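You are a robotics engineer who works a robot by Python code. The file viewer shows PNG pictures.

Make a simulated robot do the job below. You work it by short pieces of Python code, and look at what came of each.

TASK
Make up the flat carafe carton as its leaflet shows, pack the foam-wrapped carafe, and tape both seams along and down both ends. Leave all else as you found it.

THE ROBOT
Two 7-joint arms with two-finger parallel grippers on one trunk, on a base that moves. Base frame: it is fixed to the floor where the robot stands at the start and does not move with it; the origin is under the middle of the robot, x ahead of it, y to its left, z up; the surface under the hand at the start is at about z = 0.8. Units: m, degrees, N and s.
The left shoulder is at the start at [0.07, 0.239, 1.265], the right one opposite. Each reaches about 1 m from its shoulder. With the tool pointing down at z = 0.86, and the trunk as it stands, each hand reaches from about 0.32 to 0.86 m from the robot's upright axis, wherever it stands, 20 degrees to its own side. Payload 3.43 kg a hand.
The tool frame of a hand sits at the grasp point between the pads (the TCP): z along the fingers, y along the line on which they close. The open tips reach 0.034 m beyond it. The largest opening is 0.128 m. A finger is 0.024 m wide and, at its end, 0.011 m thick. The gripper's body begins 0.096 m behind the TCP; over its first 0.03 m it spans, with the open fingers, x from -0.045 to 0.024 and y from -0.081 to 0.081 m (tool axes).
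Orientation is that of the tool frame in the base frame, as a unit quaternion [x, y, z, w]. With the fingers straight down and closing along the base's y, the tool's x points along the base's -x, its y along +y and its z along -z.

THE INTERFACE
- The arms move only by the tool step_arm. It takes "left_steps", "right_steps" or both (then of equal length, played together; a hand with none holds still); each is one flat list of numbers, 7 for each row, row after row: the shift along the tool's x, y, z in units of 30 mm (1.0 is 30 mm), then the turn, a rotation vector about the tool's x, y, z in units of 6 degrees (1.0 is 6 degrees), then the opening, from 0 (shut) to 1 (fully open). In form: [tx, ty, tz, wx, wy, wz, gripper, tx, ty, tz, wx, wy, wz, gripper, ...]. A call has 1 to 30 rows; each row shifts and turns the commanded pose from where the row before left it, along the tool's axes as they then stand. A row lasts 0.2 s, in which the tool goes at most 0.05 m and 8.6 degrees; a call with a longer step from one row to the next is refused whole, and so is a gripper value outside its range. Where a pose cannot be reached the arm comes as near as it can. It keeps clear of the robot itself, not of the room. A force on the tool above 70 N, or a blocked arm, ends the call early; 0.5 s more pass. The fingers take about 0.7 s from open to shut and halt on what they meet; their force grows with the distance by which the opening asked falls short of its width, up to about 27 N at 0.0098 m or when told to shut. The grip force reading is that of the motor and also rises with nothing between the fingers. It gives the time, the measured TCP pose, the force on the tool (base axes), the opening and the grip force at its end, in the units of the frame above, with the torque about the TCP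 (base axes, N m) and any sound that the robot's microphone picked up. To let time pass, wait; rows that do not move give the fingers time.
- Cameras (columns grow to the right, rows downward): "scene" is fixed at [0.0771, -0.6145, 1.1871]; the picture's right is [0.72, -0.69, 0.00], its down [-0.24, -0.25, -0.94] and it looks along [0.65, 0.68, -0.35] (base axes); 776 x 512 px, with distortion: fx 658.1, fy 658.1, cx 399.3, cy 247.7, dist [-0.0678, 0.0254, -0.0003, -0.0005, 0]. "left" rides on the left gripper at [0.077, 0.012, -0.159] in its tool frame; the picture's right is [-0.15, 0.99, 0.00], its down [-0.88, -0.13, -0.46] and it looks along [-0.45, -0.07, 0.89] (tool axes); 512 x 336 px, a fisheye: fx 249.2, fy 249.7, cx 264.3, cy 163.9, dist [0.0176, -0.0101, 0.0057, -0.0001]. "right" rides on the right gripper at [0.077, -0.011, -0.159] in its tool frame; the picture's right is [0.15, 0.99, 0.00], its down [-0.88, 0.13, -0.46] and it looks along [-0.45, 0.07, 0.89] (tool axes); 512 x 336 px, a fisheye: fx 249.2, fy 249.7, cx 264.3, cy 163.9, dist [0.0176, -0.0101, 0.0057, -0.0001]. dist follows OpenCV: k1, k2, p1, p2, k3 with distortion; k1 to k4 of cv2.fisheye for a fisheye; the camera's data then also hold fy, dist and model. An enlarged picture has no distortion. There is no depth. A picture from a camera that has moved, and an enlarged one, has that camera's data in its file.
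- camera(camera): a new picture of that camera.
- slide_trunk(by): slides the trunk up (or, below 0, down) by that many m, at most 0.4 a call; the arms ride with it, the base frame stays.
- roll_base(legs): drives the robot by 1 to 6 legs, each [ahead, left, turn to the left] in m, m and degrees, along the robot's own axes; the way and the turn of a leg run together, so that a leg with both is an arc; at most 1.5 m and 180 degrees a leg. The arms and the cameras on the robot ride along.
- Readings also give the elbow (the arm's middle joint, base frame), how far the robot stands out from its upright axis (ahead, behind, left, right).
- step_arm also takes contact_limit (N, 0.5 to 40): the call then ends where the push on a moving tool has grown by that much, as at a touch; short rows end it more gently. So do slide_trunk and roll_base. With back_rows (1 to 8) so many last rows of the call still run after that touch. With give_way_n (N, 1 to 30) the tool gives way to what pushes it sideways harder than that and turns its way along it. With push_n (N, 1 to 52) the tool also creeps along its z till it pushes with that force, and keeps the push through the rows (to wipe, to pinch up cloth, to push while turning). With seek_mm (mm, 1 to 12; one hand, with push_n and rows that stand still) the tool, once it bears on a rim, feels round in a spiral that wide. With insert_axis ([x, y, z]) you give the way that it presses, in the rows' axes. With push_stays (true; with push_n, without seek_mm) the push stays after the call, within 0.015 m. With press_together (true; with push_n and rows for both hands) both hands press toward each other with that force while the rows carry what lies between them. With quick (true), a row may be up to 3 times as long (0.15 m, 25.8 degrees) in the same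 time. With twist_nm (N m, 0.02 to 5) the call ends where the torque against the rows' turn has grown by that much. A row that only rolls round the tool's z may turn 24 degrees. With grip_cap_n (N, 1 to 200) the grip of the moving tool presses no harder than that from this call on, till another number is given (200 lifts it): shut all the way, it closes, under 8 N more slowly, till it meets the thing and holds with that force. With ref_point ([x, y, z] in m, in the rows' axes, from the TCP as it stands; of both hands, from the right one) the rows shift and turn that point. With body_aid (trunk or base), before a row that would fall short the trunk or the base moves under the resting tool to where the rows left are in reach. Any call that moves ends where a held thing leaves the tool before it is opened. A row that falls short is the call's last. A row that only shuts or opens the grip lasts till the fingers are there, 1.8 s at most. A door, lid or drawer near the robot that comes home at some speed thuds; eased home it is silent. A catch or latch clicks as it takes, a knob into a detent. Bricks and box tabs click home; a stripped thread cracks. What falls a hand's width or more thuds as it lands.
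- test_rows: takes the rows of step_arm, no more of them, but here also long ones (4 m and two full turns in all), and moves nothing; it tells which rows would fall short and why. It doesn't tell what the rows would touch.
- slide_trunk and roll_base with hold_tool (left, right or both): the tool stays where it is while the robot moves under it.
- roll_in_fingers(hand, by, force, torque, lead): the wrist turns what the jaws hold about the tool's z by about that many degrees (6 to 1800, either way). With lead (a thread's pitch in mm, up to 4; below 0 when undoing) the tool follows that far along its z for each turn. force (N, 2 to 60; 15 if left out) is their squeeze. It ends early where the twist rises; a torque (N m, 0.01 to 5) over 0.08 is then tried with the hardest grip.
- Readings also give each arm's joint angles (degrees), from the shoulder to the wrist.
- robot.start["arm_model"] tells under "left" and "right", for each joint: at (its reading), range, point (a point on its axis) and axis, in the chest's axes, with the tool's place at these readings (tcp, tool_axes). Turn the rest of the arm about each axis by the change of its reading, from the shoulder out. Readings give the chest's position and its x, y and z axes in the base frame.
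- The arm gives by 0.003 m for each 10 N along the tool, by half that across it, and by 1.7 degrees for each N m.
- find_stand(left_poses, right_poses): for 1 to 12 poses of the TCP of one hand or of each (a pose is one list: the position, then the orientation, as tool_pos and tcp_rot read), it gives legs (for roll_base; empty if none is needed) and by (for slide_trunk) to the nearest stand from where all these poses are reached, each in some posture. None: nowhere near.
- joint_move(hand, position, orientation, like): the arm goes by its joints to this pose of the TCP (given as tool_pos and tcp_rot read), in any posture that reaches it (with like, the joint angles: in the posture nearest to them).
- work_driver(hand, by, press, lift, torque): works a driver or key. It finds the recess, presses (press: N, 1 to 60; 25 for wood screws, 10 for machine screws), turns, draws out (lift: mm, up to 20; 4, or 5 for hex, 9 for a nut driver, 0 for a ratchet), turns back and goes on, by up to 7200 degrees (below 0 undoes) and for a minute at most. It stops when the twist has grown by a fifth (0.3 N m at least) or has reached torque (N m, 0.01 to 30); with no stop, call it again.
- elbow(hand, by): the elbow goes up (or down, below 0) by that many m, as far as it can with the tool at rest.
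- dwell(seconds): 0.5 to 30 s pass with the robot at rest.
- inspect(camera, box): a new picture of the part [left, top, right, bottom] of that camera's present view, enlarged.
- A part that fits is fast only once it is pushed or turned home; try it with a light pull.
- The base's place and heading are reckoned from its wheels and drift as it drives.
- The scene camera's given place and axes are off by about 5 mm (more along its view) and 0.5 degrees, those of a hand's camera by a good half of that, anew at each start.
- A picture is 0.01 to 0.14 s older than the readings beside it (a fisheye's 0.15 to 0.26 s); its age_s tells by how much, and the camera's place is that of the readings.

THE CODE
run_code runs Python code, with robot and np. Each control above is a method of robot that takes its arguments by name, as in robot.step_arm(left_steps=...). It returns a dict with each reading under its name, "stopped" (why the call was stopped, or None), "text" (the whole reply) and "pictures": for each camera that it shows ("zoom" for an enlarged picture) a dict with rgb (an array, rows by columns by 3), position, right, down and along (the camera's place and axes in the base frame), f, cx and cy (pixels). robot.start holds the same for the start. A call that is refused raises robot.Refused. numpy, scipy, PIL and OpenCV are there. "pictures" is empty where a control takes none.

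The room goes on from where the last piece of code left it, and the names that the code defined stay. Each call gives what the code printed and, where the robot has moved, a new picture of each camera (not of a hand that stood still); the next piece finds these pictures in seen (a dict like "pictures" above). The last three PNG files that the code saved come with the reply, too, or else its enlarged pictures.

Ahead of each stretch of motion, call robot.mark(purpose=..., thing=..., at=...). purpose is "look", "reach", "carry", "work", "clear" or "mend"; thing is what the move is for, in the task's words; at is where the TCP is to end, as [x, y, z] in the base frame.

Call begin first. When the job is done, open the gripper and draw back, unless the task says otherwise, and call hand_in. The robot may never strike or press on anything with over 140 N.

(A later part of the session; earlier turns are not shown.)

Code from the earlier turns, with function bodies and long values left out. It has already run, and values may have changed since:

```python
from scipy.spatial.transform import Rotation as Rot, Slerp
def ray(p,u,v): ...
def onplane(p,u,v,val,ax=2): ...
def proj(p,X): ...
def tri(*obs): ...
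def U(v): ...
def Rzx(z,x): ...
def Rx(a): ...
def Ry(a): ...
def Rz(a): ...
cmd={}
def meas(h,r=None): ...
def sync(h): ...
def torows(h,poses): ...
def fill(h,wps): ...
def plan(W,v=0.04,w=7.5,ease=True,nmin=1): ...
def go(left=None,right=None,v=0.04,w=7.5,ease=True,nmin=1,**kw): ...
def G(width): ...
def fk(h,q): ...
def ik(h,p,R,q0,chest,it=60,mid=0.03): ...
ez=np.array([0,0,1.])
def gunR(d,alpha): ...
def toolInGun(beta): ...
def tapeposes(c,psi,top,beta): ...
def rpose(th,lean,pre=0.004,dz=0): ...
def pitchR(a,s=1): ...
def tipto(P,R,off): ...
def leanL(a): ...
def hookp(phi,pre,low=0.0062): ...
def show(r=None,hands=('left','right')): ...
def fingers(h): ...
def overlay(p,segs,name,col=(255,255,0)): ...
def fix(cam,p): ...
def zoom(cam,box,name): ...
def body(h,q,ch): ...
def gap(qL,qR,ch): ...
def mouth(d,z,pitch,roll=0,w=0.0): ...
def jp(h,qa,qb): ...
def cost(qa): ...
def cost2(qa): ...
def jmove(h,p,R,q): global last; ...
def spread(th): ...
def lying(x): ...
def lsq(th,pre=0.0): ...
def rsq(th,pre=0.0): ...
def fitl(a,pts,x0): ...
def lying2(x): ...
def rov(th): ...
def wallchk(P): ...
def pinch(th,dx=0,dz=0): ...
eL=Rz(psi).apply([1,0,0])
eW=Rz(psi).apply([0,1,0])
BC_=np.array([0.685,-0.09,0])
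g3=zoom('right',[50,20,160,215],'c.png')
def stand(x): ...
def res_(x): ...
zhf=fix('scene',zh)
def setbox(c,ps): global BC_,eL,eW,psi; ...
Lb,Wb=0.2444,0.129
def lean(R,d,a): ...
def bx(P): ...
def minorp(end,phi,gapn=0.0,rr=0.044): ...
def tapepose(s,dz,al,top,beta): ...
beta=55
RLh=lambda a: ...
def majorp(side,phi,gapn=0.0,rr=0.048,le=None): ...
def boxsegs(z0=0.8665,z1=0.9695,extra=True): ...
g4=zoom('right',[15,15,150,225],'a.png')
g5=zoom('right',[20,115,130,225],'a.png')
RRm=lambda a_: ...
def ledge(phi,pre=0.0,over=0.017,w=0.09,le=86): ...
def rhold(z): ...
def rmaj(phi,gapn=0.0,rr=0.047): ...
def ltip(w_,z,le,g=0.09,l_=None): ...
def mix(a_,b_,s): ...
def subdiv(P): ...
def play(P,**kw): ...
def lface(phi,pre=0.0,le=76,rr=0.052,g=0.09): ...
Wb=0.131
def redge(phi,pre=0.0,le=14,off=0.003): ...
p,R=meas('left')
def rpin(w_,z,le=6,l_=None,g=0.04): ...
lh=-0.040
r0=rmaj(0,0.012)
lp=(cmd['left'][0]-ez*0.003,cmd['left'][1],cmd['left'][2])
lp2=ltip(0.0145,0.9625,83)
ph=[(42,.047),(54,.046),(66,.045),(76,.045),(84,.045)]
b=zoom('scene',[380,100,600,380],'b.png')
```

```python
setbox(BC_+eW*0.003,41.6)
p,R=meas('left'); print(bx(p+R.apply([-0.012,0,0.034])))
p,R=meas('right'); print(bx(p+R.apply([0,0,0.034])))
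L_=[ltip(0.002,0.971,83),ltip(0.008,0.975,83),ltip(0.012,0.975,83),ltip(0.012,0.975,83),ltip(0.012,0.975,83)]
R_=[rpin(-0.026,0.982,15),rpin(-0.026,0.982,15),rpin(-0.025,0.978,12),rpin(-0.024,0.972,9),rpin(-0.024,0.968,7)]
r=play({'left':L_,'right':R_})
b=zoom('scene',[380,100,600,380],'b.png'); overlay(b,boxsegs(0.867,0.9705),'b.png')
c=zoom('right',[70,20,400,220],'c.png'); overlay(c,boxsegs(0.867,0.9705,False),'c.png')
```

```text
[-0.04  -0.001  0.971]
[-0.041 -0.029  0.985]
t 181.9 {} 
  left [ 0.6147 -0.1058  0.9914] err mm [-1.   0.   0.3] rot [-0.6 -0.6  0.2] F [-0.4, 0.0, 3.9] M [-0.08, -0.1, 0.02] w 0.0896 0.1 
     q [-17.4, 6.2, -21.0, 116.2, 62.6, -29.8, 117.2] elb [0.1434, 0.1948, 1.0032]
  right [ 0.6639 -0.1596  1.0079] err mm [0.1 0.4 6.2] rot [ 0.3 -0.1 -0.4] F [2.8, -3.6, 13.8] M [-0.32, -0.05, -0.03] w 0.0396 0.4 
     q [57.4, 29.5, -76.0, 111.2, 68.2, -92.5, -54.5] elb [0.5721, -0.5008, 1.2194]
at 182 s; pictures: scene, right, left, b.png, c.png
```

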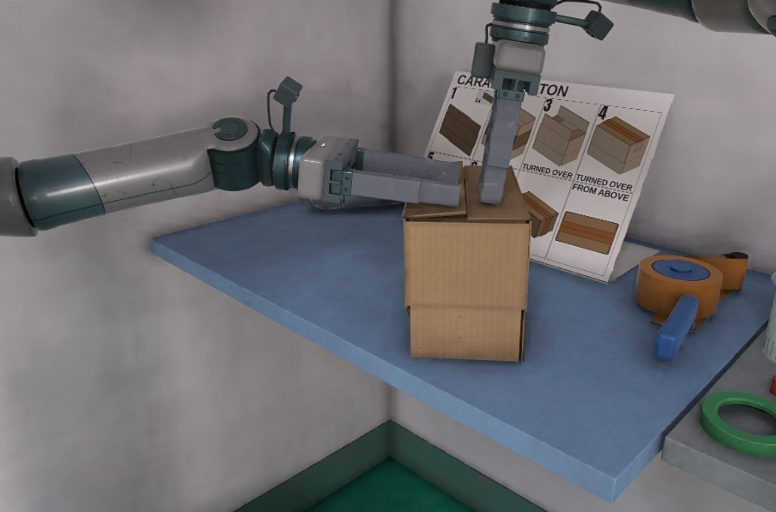

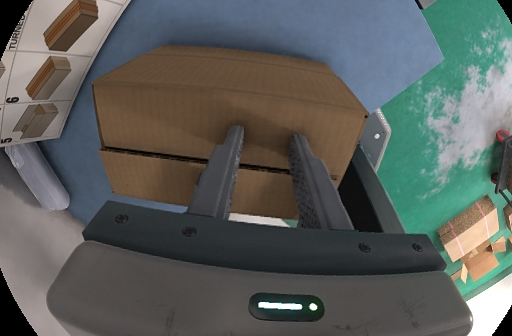

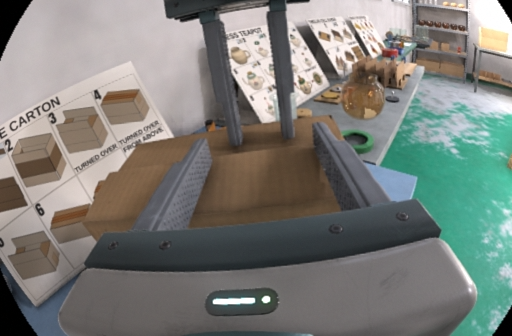

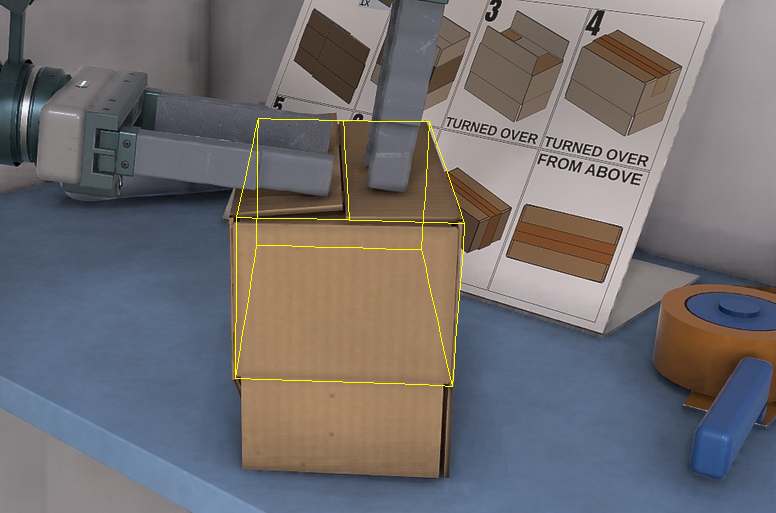

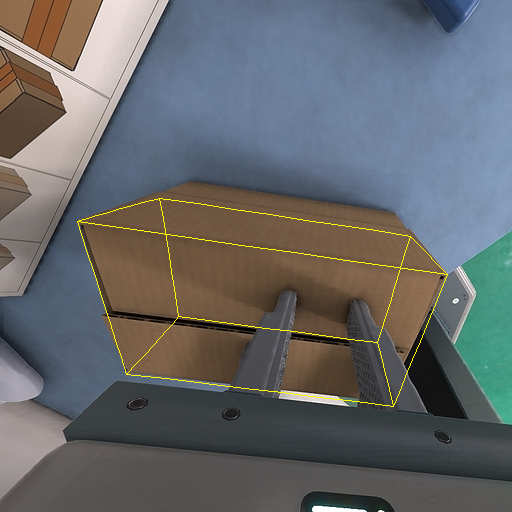

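```python
setbox(BC_+eW*0.002,41.6); print(BC_)
def lhold(w_,z,lfar,width,roll,le=86):
    R=Rot.from_rotvec(-eW*np.radians(roll))*RLh(le)
    return (tipto(BC_+eL*lfar+eW*w_+ez*z,R,[-0.012,-width/2,0.034]),R,G(width))
L_=[lhold(0.004,0.977,0.003,0.10,0,84),lhold(-0.006,0.977,0.001,0.115,0,85),lhold(-0.016,0.977,-0.002,0.128,0),lhold(-0.022,0.976,-0.002,0.128,1),lhold(-0.022,0.975,-0.002,0.128,7),lhold(-0.022,0.970,0.001,0.128,7.5),lhold(-0.022,0.964,0.002,0.128,7.5)]
robot.mark(purpose="work",thing="long bottom flaps",at=list(map(float,L_[-1][0])))
r=play({'left':L_})
b=zoom('scene',[370,140,560,265],'b.png')
c=zoom('left',[70,80,400,230],'c.png')
```

```text
[ 0.6737 -0.1109  0.    ]
t 183.8 {} 
  left [ 0.618  -0.1454  0.975 ] err mm [-0.9 -0.8  5.1] rot [ 0.  -1.9 -0. ] F [-4.8, -1.1, 14.1] M [0.32, -0.9, 0.0] w 0.1269 0.1 
     q [-13.8, 7.8, -29.9, 109.2, 70.2, -17.9, 100.6] elb [0.1671, 0.2044, 1.0005]
  right [ 0.6634 -0.1591  1.0078] err mm [-0.4  0.9  6.1] rot [ 0.4 -0.1 -0.3] F [2.9, -0.8, 11.4] M [-0.25, -0.03, 0.04] w 0.0395 0.0 
     q [57.3, 29.5, -76.0, 111.0, 68.2, -92.4, -54.7] elb [0.5733, -0.5016, 1.2191]
at 184 s; pictures: scene, left, b.png, c.png
```

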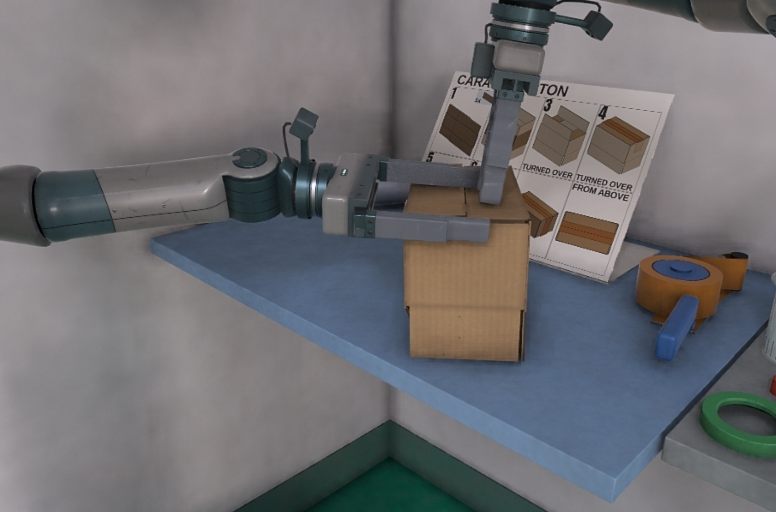

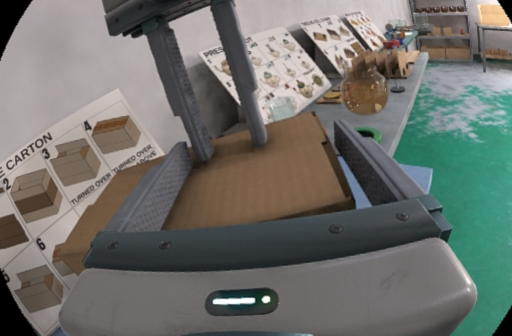

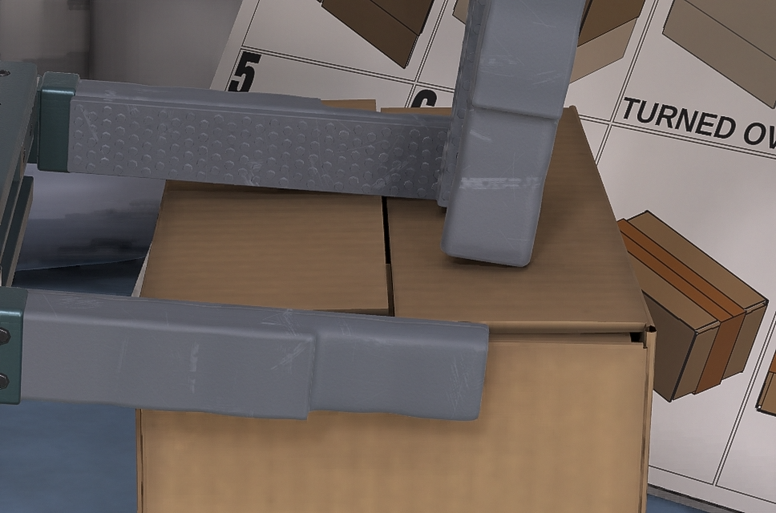

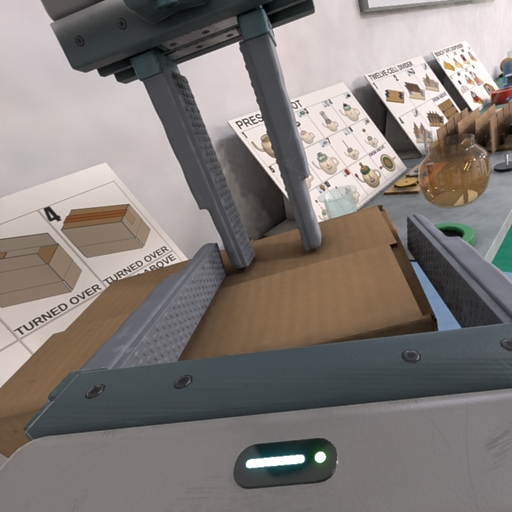

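```python
print('roller',onplane(g5,88,388,0.854),tri((g5,88,388),(g3,191,464)),'hub',onplane(g5,357,250,0.857),tri((g5,357,250),(g3,301,400)))
print('blade tip',onplane(g5,183,382,0.8525),'base',onplane(g5,161,362,0.8525))
print('handle far',onplane(g5,355,112,0.845),'handle end',onplane(g4,301,298,0.845),'far(g4)',onplane(g4,259,389,0.845))
print('handle sides',onplane(g5,327,97,0.842),onplane(g5,384,118,0.842),onplane(g5,373,0,0.842),onplane(g5,441,0,0.842))
print('plate',[onplane(g5,*uv,0.802) for uv in [(345,47),(468,104)]])
print('roller rim',[onplane(g5,*uv,0.854) for uv in [(46,390),(130,386),(88,366),(88,411)]])
print('glass',onplane(g4,168,320,0.8),onplane(g4,120,325,0.92))
```

```text
roller [ 1.023 -0.335  0.854] (array([ 1.0155, -0.3358,  0.8611]), [0.0009, 0.0009]) hub [ 0.9077 -0.2988  0.857 ] (array([ 0.9052, -0.2995,  0.8615]), [0.0, 0.0])
blade tip [ 1.0081 -0.3109  0.8525] base [ 1.0011 -0.3225  0.8525]
handle far [ 0.8542 -0.3359  0.845 ] handle end [ 0.7319 -0.3672  0.845 ] far(g4) [ 0.8515 -0.3357  0.845 ]
handle sides [ 0.8562 -0.3466  0.842 ] [ 0.8505 -0.3265  0.842 ] [ 0.8084 -0.3584  0.842 ] [ 0.7899 -0.342   0.842 ]
plate [array([ 0.8446, -0.3549,  0.802 ]), array([ 0.8326, -0.3015,  0.802 ])]
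roller rim [array([ 1.0293, -0.3448,  0.854 ]), array([ 1.0164, -0.3246,  0.854 ]), array([ 1.0121, -0.3404,  0.854 ]), array([ 1.0347, -0.3292,  0.854 ])]
glass [ 0.8552 -0.4353  0.8   ] [ 0.8383 -0.4204  0.92  ]
at 184 s; pictures: none, as the robot has not moved
```

```python
RG0=Rz(13.2); GRIP0=np.array([0.806,-0.3475,0.834]); RT0=RG0*toolInGun(beta)
zt=RT0.apply([0,0,1])
pre=GRIP0-zt*0.03+ez*0.035
c0=cmd['right']
WR=[(c0[0]+ez*0.025-eW*0.012,c0[1],G(0.04)),(np.array([0.745,-0.30,1.0]),Slerp([0,1],Rot.concatenate([c0[1],RT0]))(0.6),G(0.055)),(pre,RT0,G(0.06))]
lp=lhold(-0.022,0.964,0.003,0.128,7.5,88)
Pp=plan({'left':[lp]*3,'right':WR})
r=play(Pp,test=True)
if 'every' in r['text']:
    robot.mark(purpose="reach",thing="tape gun",at=list(map(float,GRIP0)))
    play(Pp)
    c=zoom('right',[160,0,380,230],'c.png')
    overlay(c,[(GRIP0+RG0.apply([-0.077,s,0.011]),GRIP0+RG0.apply([0.048,s,0.011])) for s in (-0.011,0.011)],'c.png')
```

```text
every row is in reach
t 187.7 {} 
  left [ 0.6195 -0.1462  0.9744] err mm [ 0.  -2.7  5.7] rot [ 0.  -2.3 -0.3] F [-2.1, -3.2, 11.1] M [0.26, -0.78, -0.13] w 0.1274 0.0 
     q [-10.8, 11.9, -34.8, 107.1, 84.5, -11.9, 90.0] elb [0.1894, 0.2326, 0.9985]
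  right [ 0.779  -0.3536  0.8848] err mm [-3.1 -0.5 -1.4] rot [ 0.5  0.5 -0.1] F [-1.0, 0.5, -0.1] M [-0.01, 0.01, 0.03] w 0.0587 0.0 
     q [40.9, 51.8, -89.5, 102.1, -19.0, -40.6, -85.4] elb [0.431, -0.6323, 1.2006]
at 188 s; pictures: scene, right, left, c.png
```

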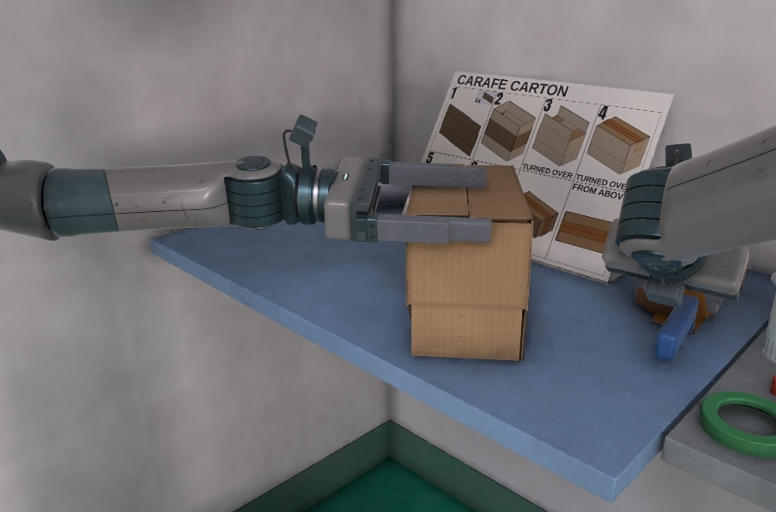

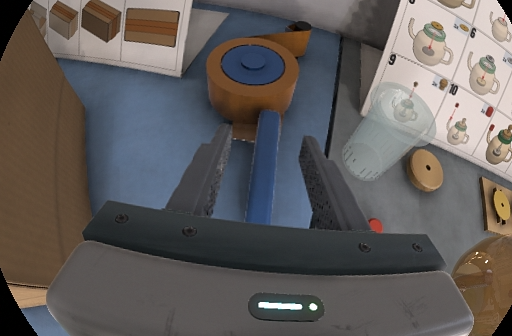

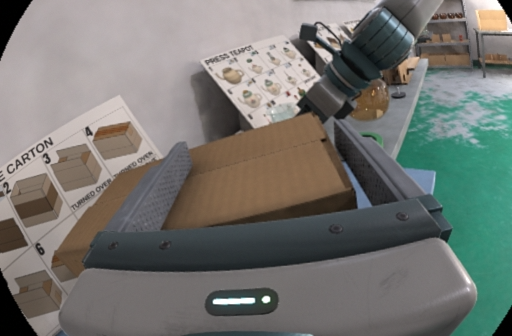

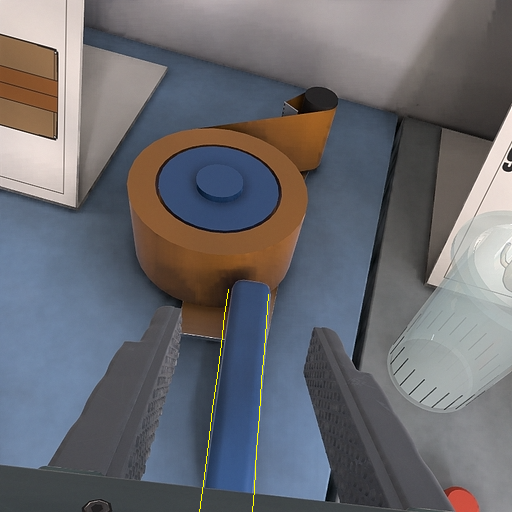

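```python
print('roller',onplane(c,320,98,0.854),'hub',onplane(c,220,180,0.857))
cpre=c
sync('right')
go(right=[(GRIP0,RT0,G(0.05))],v=0.02,quiet=True)
play({'right':[(GRIP0,RT0,0.0)]})
c=zoom('right',[190,0,340,110],'c.png'); cgr=c; grip_meas=meas('right')
```

```text
roller [ 1.0327 -0.3322  0.854 ] hub [ 0.9162 -0.2971  0.857 ]
t 190.2 {'left_mean force': [-1.85, -2.72, 12.01], 'right_mean force': [-0.26, -0.9, 0.29]} 
  left [ 0.6195 -0.1463  0.9744] err mm [ 0.  -2.8  5.7] rot [ 0.  -2.3 -0.3] F [-1.1, -2.3, 11.9] M [0.25, -0.77, -0.16] w 0.1274 0.2 
     q [-10.8, 11.9, -34.8, 107.1, 84.5, -11.9, 90.0] elb [0.1894, 0.2326, 0.9985]
  right [ 0.8087 -0.348   0.8346] err mm [ 2.7 -0.5  0.6] rot [ 0.1 -0.3 -0.4] F [-1.1, -1.9, -0.1] M [-0.03, 0.08, -0.04] w 0.022 26.9 
     q [38.1, 45.5, -87.3, 89.7, -24.6, -35.3, -81.7] elb [0.4428, -0.6017, 1.1669]
at 190 s; pictures: scene, right, c.png
```

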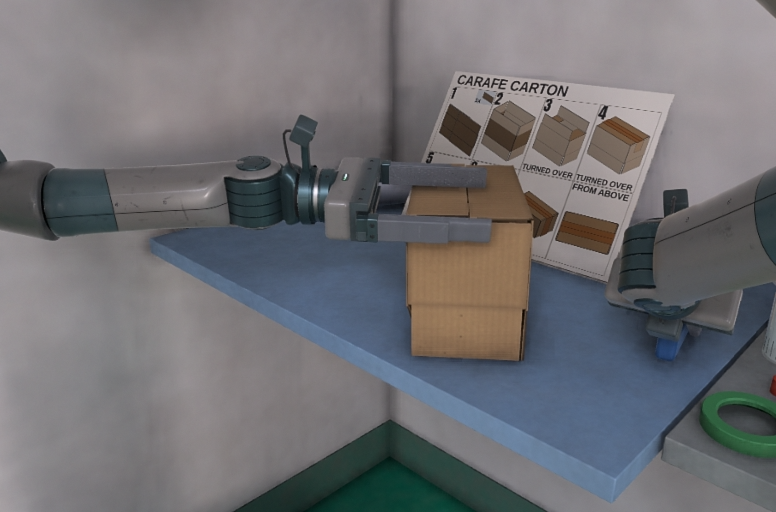

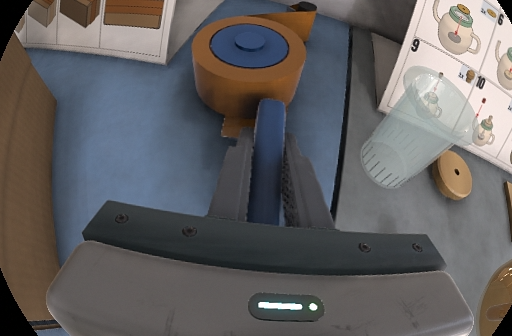

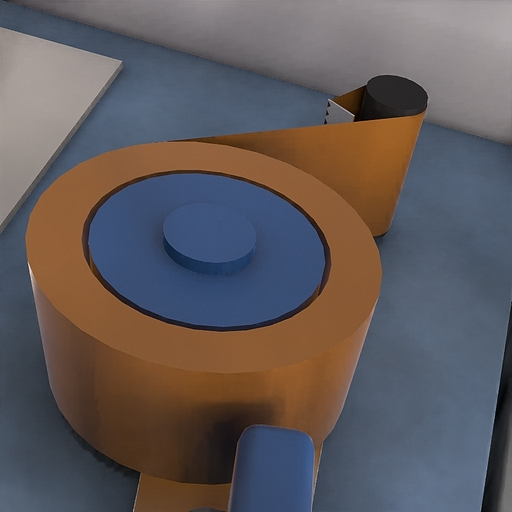

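```python
X,e=tri((g5,88,388),(g3,191,464),(cpre,320,98),(cgr,397,92),(zhf,470,126)); print(X,e)
pT,RT=grip_meas
RGT=toolInGun(beta)            # tool in gun axes
rol0=np.array([X[0],X[1],0.8305])
gripInGun=(RT*RGT.inv()).inv().apply(pT-rol0); print(gripInGun)
RR_=0.0125
def gp(s,z,al,w_=0.0):
    # roller middle at s along the seam (+ far), height z; handle al degrees over the way of travel
    Rg=gunR(-eL,al); p=BC_+ez*z+eL*s+eW*w_
    return (p+Rg.apply(gripInGun),Rg*RGT,0.0)
def gun_now():
    p,R=meas('right'); Rg=R*RGT.inv(); return p-Rg.apply(gripInGun),Rg
hull=np.array([[-.101+.053*np.cos(t),.061+.053*np.sin(t),a_] for t in np.radians(range(0,360,20)) for a_ in (-.031,.028)]+[[.0125*np.cos(t),.0125*np.sin(t),a_] for t in np.radians(range(0,360,45)) for a_ in (-.031,.028)])
def gunclear(P,top=0.972):
    out=[]
    for p,R,g in P:
        Rg=R*RGT.inv(); H=p-Rg.apply(gripInGun)+Rg.apply(hull)
        dl=np.maximum.reduce([0.915+0.33*(H[:,2]-0.8)-H[:,0],-0.2-H[:,1],H[:,2]-1.1]).min()
        D=H-BC_; db=np.maximum.reduce([abs(D@eL)-Lb/2,abs(D@eW)-Wb/2,H[:,2]-top]).min()
        out.append((round(dl,3),round(db,3),round(H[:,2].min(),3)))
    return np.array(out).T
def byroller(p,Rg): return (np.array(p)+Rg.apply(gripInGun),Rg*RGT,0.0)
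TOP=0.972; SW=Lb/2+0.0017+RR_
st=gp(SW+0.015,TOP-0.058,97)
Rg1=gunR(-eL,97); Rg0=RT*RGT.inv(); sl=Slerp([0,1],Rot.concatenate([Rg0,Rg1]))
WR=[byroller(rol0+np.array([-0.01,0,0.05]),Rg0),byroller([0.89,-0.27,0.95],sl(0.45)),byroller([0.83,-0.09,1.005],sl(0.85)),gp(SW+0.02,TOP+0.005,97),st]
Pp=plan({'right':WR}); print(gunclear(Pp['right']))
stroke=[gp(SW,TOP,95),gp(0.05,TOP+RR_,78)]
go(right=WR+stroke,test=True)
```

```text
[ 1.0189 -0.3344  0.8577] [0.0009, 0.0032, 0.0035, 0.004, 0.0063]
[-0.208   0.0334  0.0052]
[[0.044 0.044 0.048 0.051 0.053 0.061 0.075 0.066 0.064 0.075 0.086 0.095
  0.101 0.1   0.099 0.097 0.094 0.085 0.08 ]
 [0.172 0.169 0.164 0.15  0.13  0.107 0.082 0.059 0.053 0.052 0.051 0.053
  0.041 0.013 0.014 0.021 0.022 0.02  0.017]
 [0.814 0.847 0.861 0.873 0.884 0.894 0.904 0.914 0.922 0.935 0.95  0.965
  0.977 0.985 0.984 0.974 0.956 0.921 0.902]]
every row is in reach
at 190 s; pictures: scene
```

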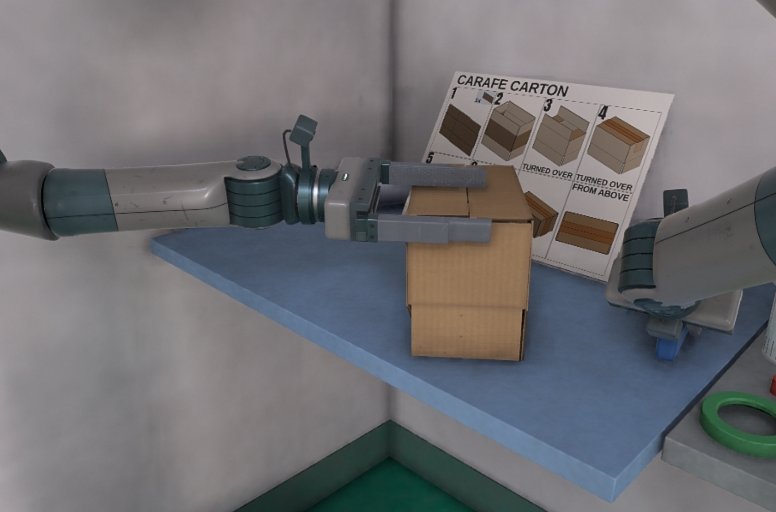

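```python
WR=[byroller(rol0+np.array([-0.01,0,0.05]),Rg0),byroller([0.89,-0.27,0.96],sl(0.45)),byroller([0.84,-0.09,1.02],sl(0.85)),gp(SW+0.02,TOP+0.022,97)]
Pp=plan({'right':WR},v=0.035,w=6.5)
robot.mark(purpose="carry",thing="tape gun",at=list(map(float,st[0])))
play({'right':Pp['right'][:3]})
c=zoom('right',[190,0,340,110],'c.png')
play({'right':Pp['right'][3:]})
def gunsegs():
    p,Rg=gun_now(); s=[]
    for a_ in (-0.027,0.027):
        C=[p+Rg.apply([RR_*np.cos(t),RR_*np.sin(t),a_]) for t in np.radians(range(0,361,30))]; s+=list(zip(C[:-1],C[1:]))
    C=[p+Rg.apply([-.101+.052*np.cos(t),.061+.052*np.sin(t),0.024]) for t in np.radians(range(0,361,20))]; s+=list(zip(C[:-1],C[1:]))
    s.append((p+Rg.apply([-.0086,.026,-.025]),p+Rg.apply([-.0086,.026,.025])))
    return s
b=zoom('right',[190,0,340,110],'b.png'); overlay(b,gunsegs(),'b.png')
a=zoom('scene',[400,90,550,200],'a.png'); overlay(a,gunsegs()+boxsegs(0.867,0.9705),'a.png')
```

```text
t 191.5 {} 
  left [ 0.6197 -0.1464  0.9744] err mm [ 0.2 -2.9  5.7] rot [-0.1 -2.2 -0.4] F [-1.0, -2.8, 11.8] M [0.24, -0.81, -0.19] w 0.1274 0.0 
     q [-10.8, 11.9, -34.9, 107.2, 84.5, -11.9, 90.0] elb [0.1894, 0.2326, 0.9985]
  right [ 0.7924 -0.3456  0.9085] err mm [-1.4  0.2 -0.3] rot [-0.5  0.3  0.1] F [0.0, 0.6, -3.6] M [-0.15, 0.39, 0.0] w 0.022 27.0 
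     q [46.3, 51.5, -91.1, 105.1, -7.3, -44.7, -90.5] elb [0.4493, -0.6324, 1.2153]
t 196.2 {} 
  left [ 0.6201 -0.1444  0.9731] err mm [ 0.6 -0.9  4.4] rot [-0.3 -2.1 -0.4] F [-1.7, -4.2, 11.9] M [0.21, -0.79, -0.2] w 0.127 0.0 
     q [-10.8, 11.9, -35.0, 107.3, 84.4, -11.9, 90.1] elb [0.1894, 0.2326, 0.9985]
  right [0.837  0.0288 1.1933] err mm [-0.8  0.8 -3.1] rot [-0.3 -0.3 -0. ] F [-0.1, 0.4, -3.8] M [-0.04, 0.03, 0.05] w 0.022 27.1 
     q [81.1, -5.3, -68.9, 37.6, 102.2, -101.3, -84.0] elb [0.6621, -0.2477, 1.3702]
at 196 s; pictures: scene, right, c.png, b.png, a.png
```

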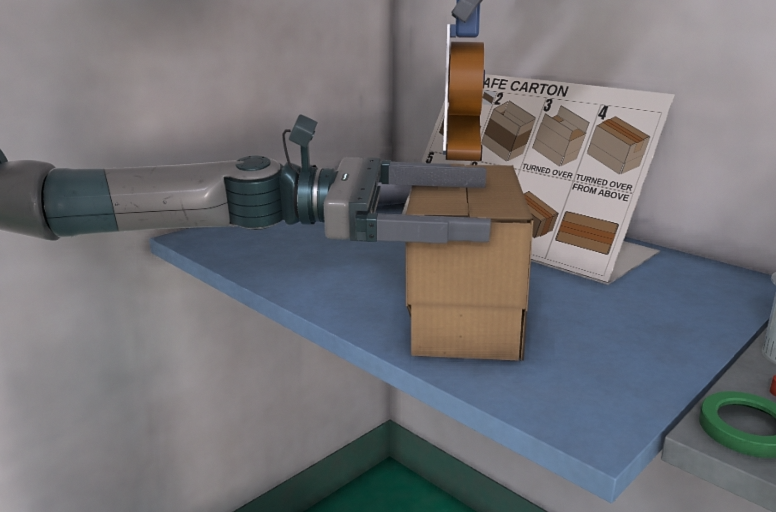

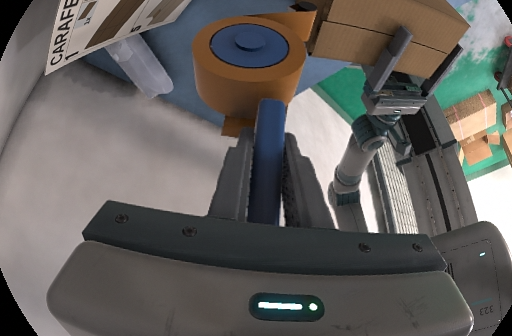

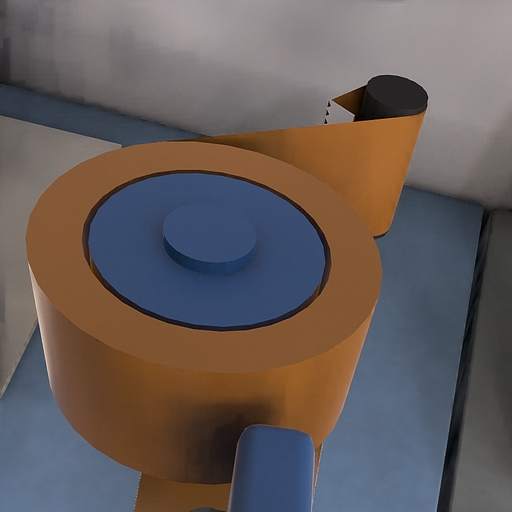

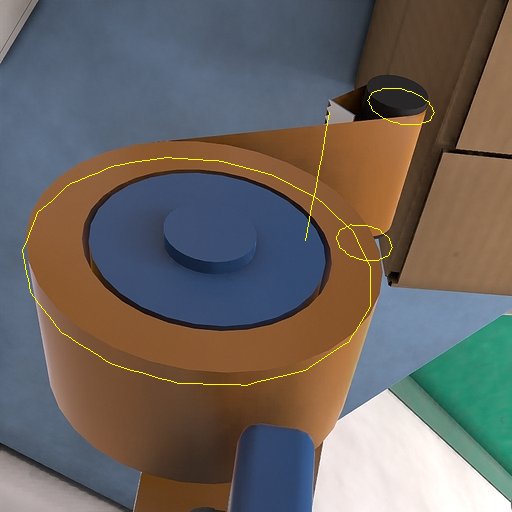

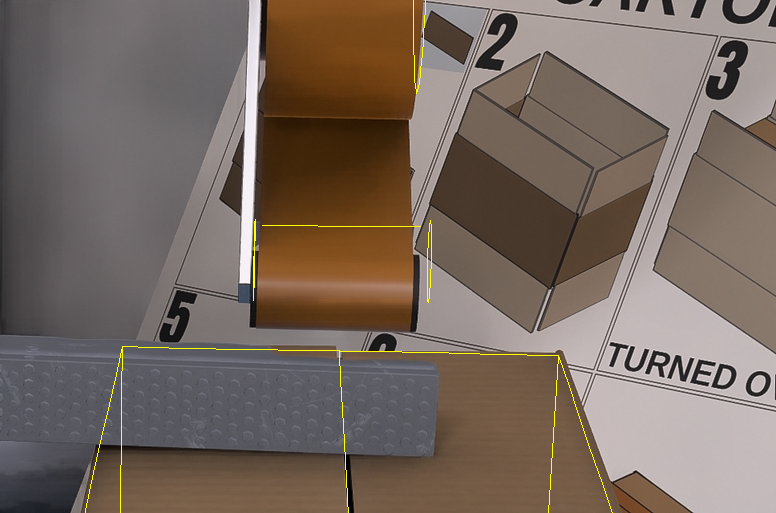

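```python
X,e=tri((a,416,293),(b,397,92)); p,Rg=gun_now(); d=Rg.inv().apply(X-p); print(d,e)
gripInGun=gripInGun-np.array([d[0],d[1],d[2]-0.026]); print(gripInGun)
RR_=0.012; SW=Lb/2+0.0017+RR_
print('far edge by right cam',bx(onplane(b,442,151,0.973)),bx(onplane(b,391,283,0.971)))
sync('right')
robot.mark(purpose="carry",thing="tape gun",at=list(map(float,gp(SW,TOP-0.058,97)[0])))
go(right=[gp(SW+0.012,TOP-0.03,97),gp(SW+0.008,TOP-0.058,97)],v=0.025,quiet=True)
robot.mark(purpose="work",thing="tape on the bottom seam",at=list(map(float,gp(SW,TOP-0.058,97)[0])))
r=go(right=[gp(SW-0.006,TOP-0.058,97)],v=0.003,ease=False)
print(bx(gun_now()[0]))
b=zoom('right',[230,0,400,90],'b.png'); overlay(b,gunsegs()[:24]+boxsegs(0.867,0.9705),'b.png')
```

```text
[0.0106 0.0014 0.0248] [0.0017, 0.0017]
[-0.2185  0.032   0.0064]
far edge by right cam [ 0.13  -0.005  0.973] [0.133 0.059 0.971]
t 198.9 {'heard': 'rip'} 
  left [ 0.6201 -0.1443  0.9731] err mm [ 0.6 -0.8  4.4] rot [-0.2 -2.1 -0.5] F [-3.0, -3.9, 11.1] M [0.24, -0.83, -0.25] w 0.127 0.0 
     q [-10.9, 11.9, -35.0, 107.3, 84.3, -11.9, 90.1] elb [0.1894, 0.2326, 0.9985]
  right [0.8212 0.0114 1.1292] err mm [2.5 2.  2.2] rot [ 2.  -2.  -0.5] F [5.5, 5.0, -3.7] M [0.93, -1.12, -0.17] w 0.022 27.1 
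     q [74.5, 1.5, -71.0, 50.1, 101.6, -94.1, -82.4] elb [0.6596, -0.3011, 1.3177]
[0.144 0.001 0.914]
at 199 s; pictures: scene, right, b.png
```

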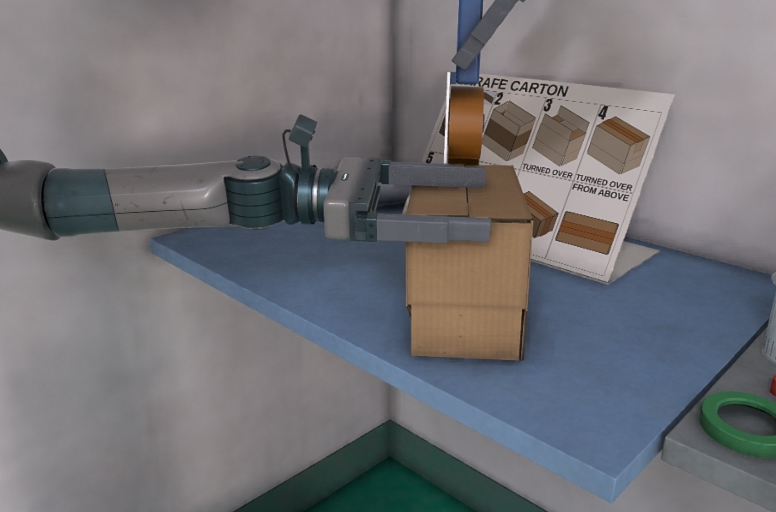

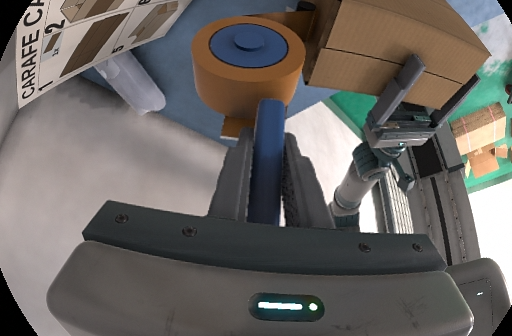

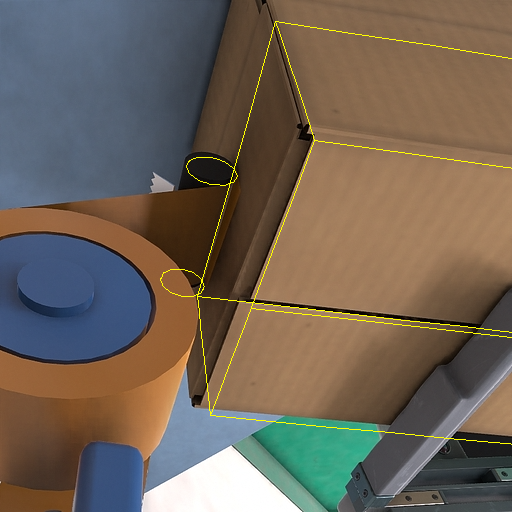

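```python
setbox(BC_+eL*0.0075,41.6)
r=go(right=[gp(SW-0.011,TOP-0.015,97)],v=0.009,ease=False)
print(bx(gun_now()[0]))
b=zoom('right',[230,0,400,90],'b.png')
```

```text
t 200.4 {'heard': 'rip'} 
  left [ 0.6201 -0.1443  0.9731] err mm [ 0.6 -0.8  4.4] rot [-0.2 -2.1 -0.5] F [-1.4, -2.9, 12.1] M [0.29, -0.81, -0.18] w 0.1271 0.0 
     q [-10.9, 11.9, -35.0, 107.3, 84.3, -11.9, 90.1] elb [0.1911, 0.2345, 0.9984]
  right [0.8233 0.0133 1.1715] err mm [2.7 2.2 1.5] rot [ 1.2 -1.3 -0. ] F [3.3, 4.0, -4.1] M [0.6, -0.85, -0.06] w 0.0221 26.9 
     q [77.5, 0.8, -69.3, 49.7, 102.5, -97.6, -80.2] elb [0.6641, -0.2949, 1.3385]
[0.135 0.    0.957]
at 200 s; pictures: scene, right, b.png
```

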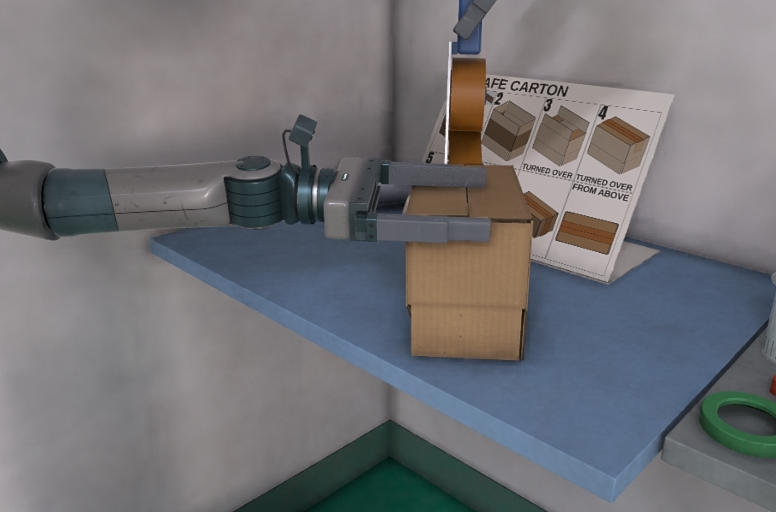

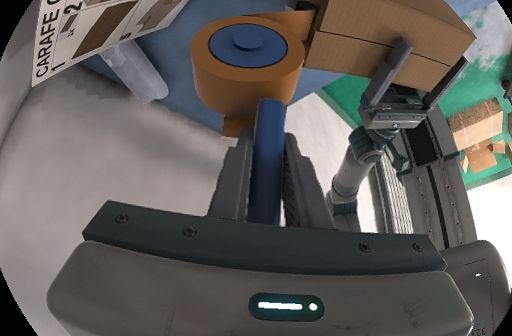

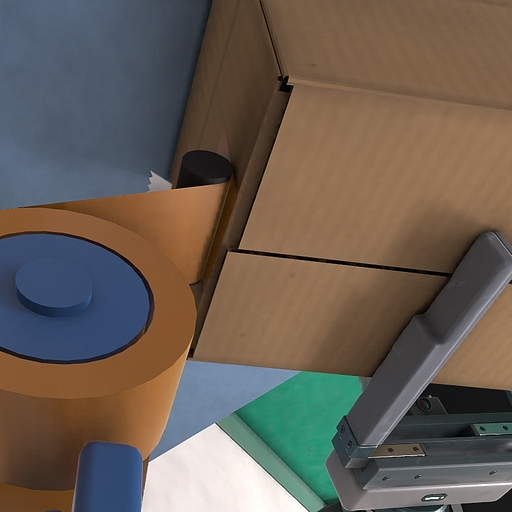

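```python
TOP=0.972; ZR=TOP+RR_
W_=[gp(SW-0.011,TOP-0.005,97),gp(SW-0.012,TOP+0.003,96),gp(SW-0.018,ZR-0.004,94),gp(SW-0.03,ZR-0.004,91),gp(0.085,ZR-0.004,86),gp(0.06,ZR-0.004,80),gp(0.042,ZR-0.004,76)]
robot.mark(purpose="work",thing="tape on the bottom seam",at=list(map(float,W_[-1][0])))
r=play({'right':W_})
print(bx(gun_now()[0]))
b=zoom('right',[190,0,400,110],'b.png')
a=zoom('scene',[370,100,560,260],'a.png')
c=zoom('left',[30,60,330,270],'c.png')
```

```text
t 202.3 {'heard': 'rip'} 
  left [ 0.6203 -0.1446  0.973 ] err mm [ 0.8 -1.1  4.3] rot [-0.1 -2.1 -0.3] F [-2.7, -2.6, 11.6] M [0.22, -0.8, -0.14] w 0.1271 0.0 
     q [-10.8, 11.9, -34.9, 107.2, 84.5, -11.8, 89.9] elb [0.1906, 0.2332, 1.0012]
  right [ 0.6979 -0.0964  1.2034] err mm [-0.7  0.8  3.6] rot [-0.3  0.1  0.2] F [0.3, 0.3, 0.0] M [-0.23, 0.09, -0.02] w 0.0219 26.7 
     q [67.5, 30.6, -62.6, 105.9, 100.3, -82.1, -65.6] elb [0.6014, -0.5092, 1.2908]
[0.041 0.001 0.983]
at 202 s; pictures: scene, right, b.png, a.png, c.png
```

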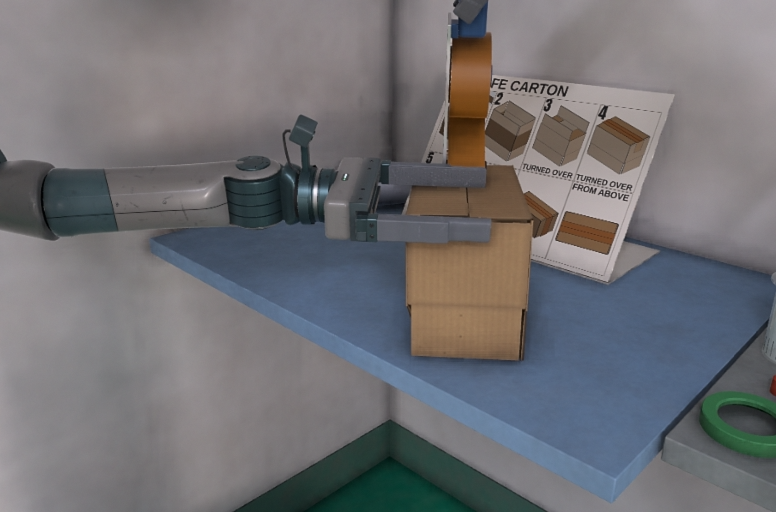

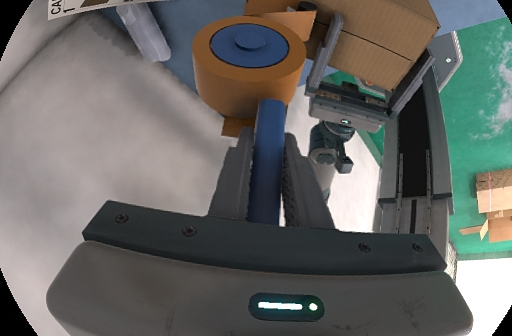

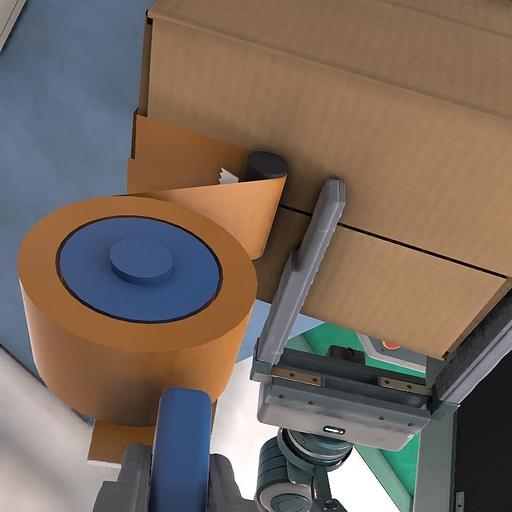

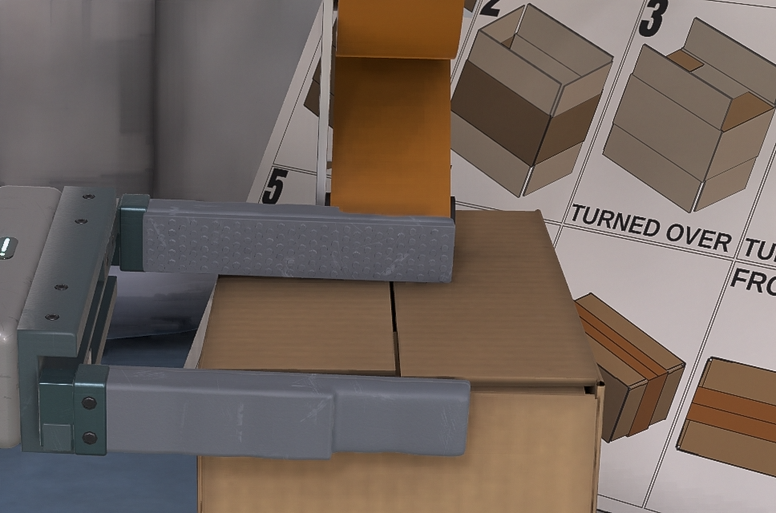

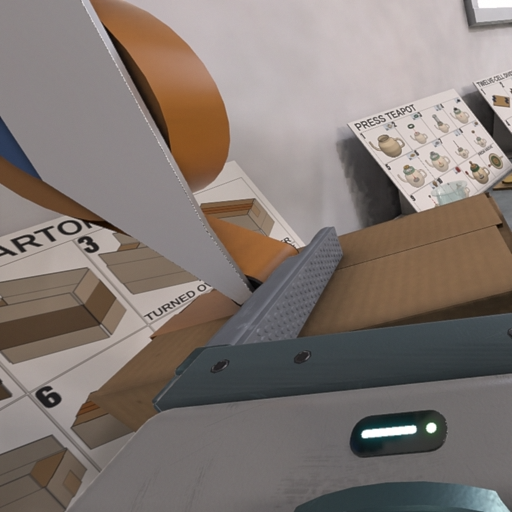

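```python
def ptop(al,F=6.5): a_=np.radians(al); return 0.002+F*(np.cos(a_)**2*1.9+np.sin(a_)**2*0.45)/1000
p,R=meas('left'); lf=(p+R.apply([-0.012,-0.064,0.034])-BC_)@eL; print(lf)
L_=[lhold(-0.022,0.970,lf,0.128,8,88),lhold(-0.02,0.977,lf,0.128,9,87),lhold(0.008,0.978,lf,0.128,9,86),lhold(0.038,0.978,lf,0.128,9,84),lhold(0.041,0.971,lf+0.001,0.128,8,84),lhold(0.041,0.963,lf+0.002,0.128,7.5,84)]
robot.mark(purpose="work",thing="carafe carton",at=list(map(float,L_[-1][0])))
play({'left':L_,'right':[gp(0.042,ZR-0.007,76)]*6})
WT=[gp(s,ZR-ptop(al),al) for s,al in [(0.02,70),(-0.005,63),(-0.03,56),(-0.055,49),(-0.08,42),(-0.10,36),(-0.116,31)]]
WD=[gp(-SW+0.007,TOP-0.003,29),gp(-SW+0.005,TOP-0.015,28),gp(-SW+0.005,TOP-0.04,28),gp(-SW+0.005,TOP-0.065,28),gp(-SW+0.005,TOP-0.085,28)]
WC=[gp(-SW,TOP-0.085,al) for al in (36,44,52,60)]
play({'right':WT+WD+WC},test=True)
```

```text
-0.004685313613213345
t 204.0 {'heard': 'rip'} 
  left [ 0.5779 -0.0967  0.9756] err mm [-1.6 -0.6  5.6] rot [-0.1 -2.2  0.1] F [-4.4, -2.4, 13.7] M [0.26, -1.01, -0.09] w 0.1269 0.2 
     q [-19.2, 14.7, -28.8, 115.4, 72.2, -16.3, 101.4] elb [0.1327, 0.2549, 1.0154]
  right [ 0.6978 -0.0971  1.2026] err mm [-0.8  0.1  5.8] rot [ 0.1 -0.   0.1] F [-0.2, -0.2, 4.3] M [-0.11, -0.16, 0.02] w 0.0219 26.8 
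     q [67.3, 30.8, -62.5, 105.7, 100.3, -82.0, -66.1] elb [0.6003, -0.5101, 1.2849]
every row is in reach
at 204 s; pictures: scene, left
```

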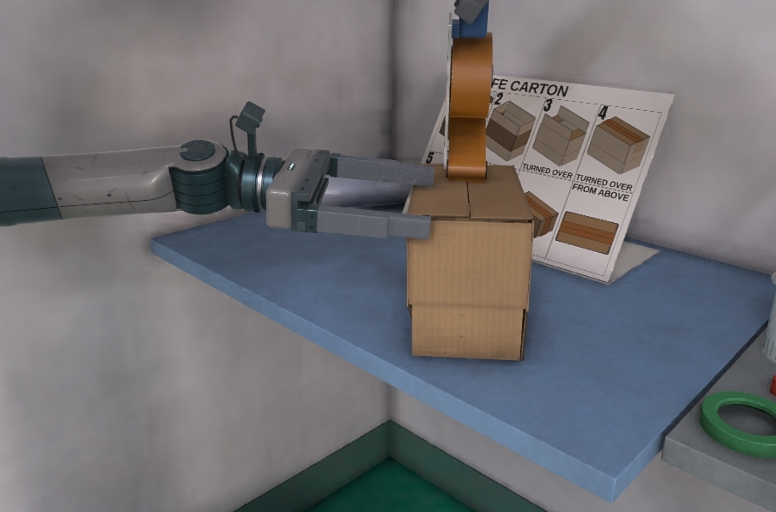

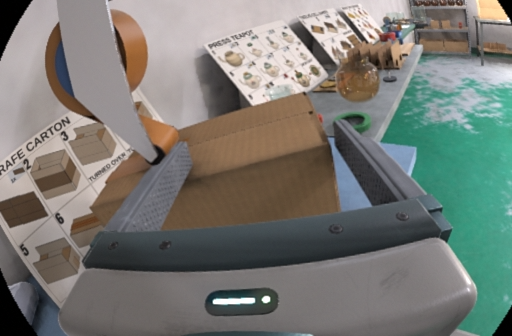

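```python
robot.mark(purpose="work",thing="tape on the bottom seam",at=list(map(float,WT[-1][0])))
r=play({'right':WT}); print(bx(gun_now()[0]))
b=zoom('right',[170,0,400,120],'b.png'); overlay(b,boxsegs(0.867,0.9705,False),'b.png')
c=zoom('left',[80,30,440,250],'c.png'); overlay(c,boxsegs(0.867,0.9705,False),'c.png')
```

```text
t 207.3 {'heard': 'rip, rip'} 
  left [ 0.5783 -0.0968  0.9754] err mm [-1.2 -0.7  5.4] rot [-0.3 -2.3 -0. ] F [-4.0, -2.8, 13.6] M [0.26, -0.91, -0.06] w 0.1275 0.0 
     q [-19.0, 14.9, -28.9, 115.3, 72.5, -16.3, 101.2] elb [0.1312, 0.2572, 1.0167]
  right [ 0.4701 -0.2949  1.1169] err mm [1.1 6.2 4.7] rot [ 2.5  1.8 -1.3] F [0.4, 0.3, 5.7] M [1.03, -1.12, 0.12] w 0.0235 27.7 
     q [3.6, 87.8, -50.3, 138.2, 148.2, -19.8, -175.6] elb [0.2683, -0.7467, 1.3807]
[-0.11   0.007  0.978]
at 207 s; pictures: scene, right, b.png, c.png
```

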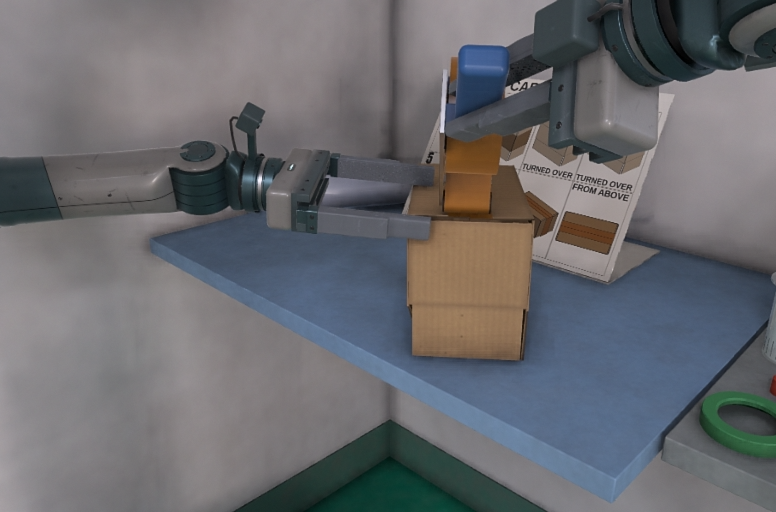

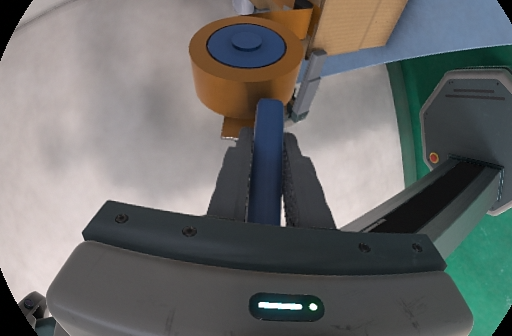

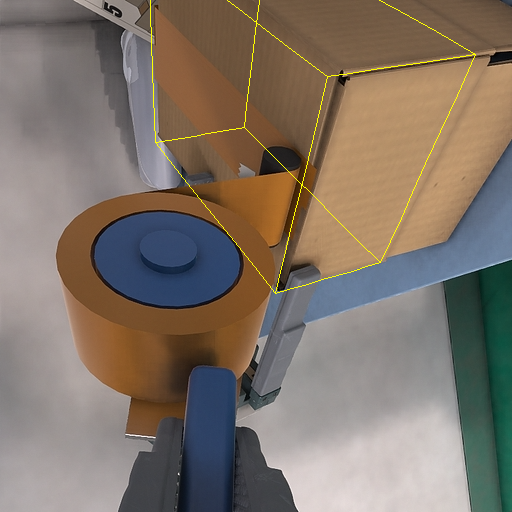

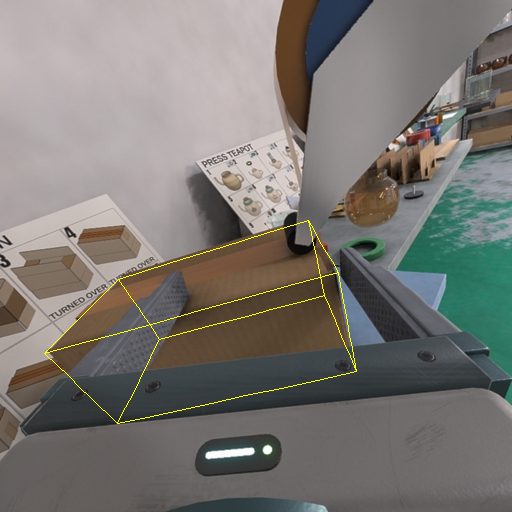

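```python
SN=0.1395
WD=[gp(-0.126,ZR-0.008,33),gp(-0.133,TOP-0.001,33),gp(-SN+0.005,TOP-0.012,33),gp(-SN+0.005,TOP-0.024,33),gp(-SN+0.005,TOP-0.036,33)]
r=play({'right':WD+[gp(-SN+0.005,TOP-0.06,33),gp(-SN+0.005,TOP-0.085,33)]},test=True)
if 'every' in r['text']:
    robot.mark(purpose="work",thing="tape on the bottom seam",at=list(map(float,gp(-SN,TOP-0.085,33)[0])))
    r=play({'right':WD}); print(bx(gun_now()[0]))
    b=zoom('right',[190,0,400,110],'b.png')
```

```text
every row is in reach
t 211.6 {} 
  left [ 0.5795 -0.0969  0.976 ] err mm [ 0.  -0.8  6. ] rot [-0.2 -2.4  0.1] F [-1.9, -1.4, 12.4] M [0.24, -0.9, -0.05] w 0.1275 0.6 
     q [-18.9, 15.1, -29.1, 115.2, 72.4, -15.8, 101.4] elb [0.1356, 0.2565, 1.0184]
  right [ 0.4579 -0.3108  1.0831] err mm [-1.  -0.8  1.2] rot [-0.1  0.1  0. ] F [0.1, 0.1, -3.5] M [-0.25, 0.27, 0.01] w 0.0218 26.9 
     q [-35.5, 54.0, 10.4, 135.8, 105.1, -57.0, -138.0] elb [0.1224, -0.6667, 1.1991]
[-0.136  0.     0.937]
at 212 s; pictures: scene, right, b.png
```

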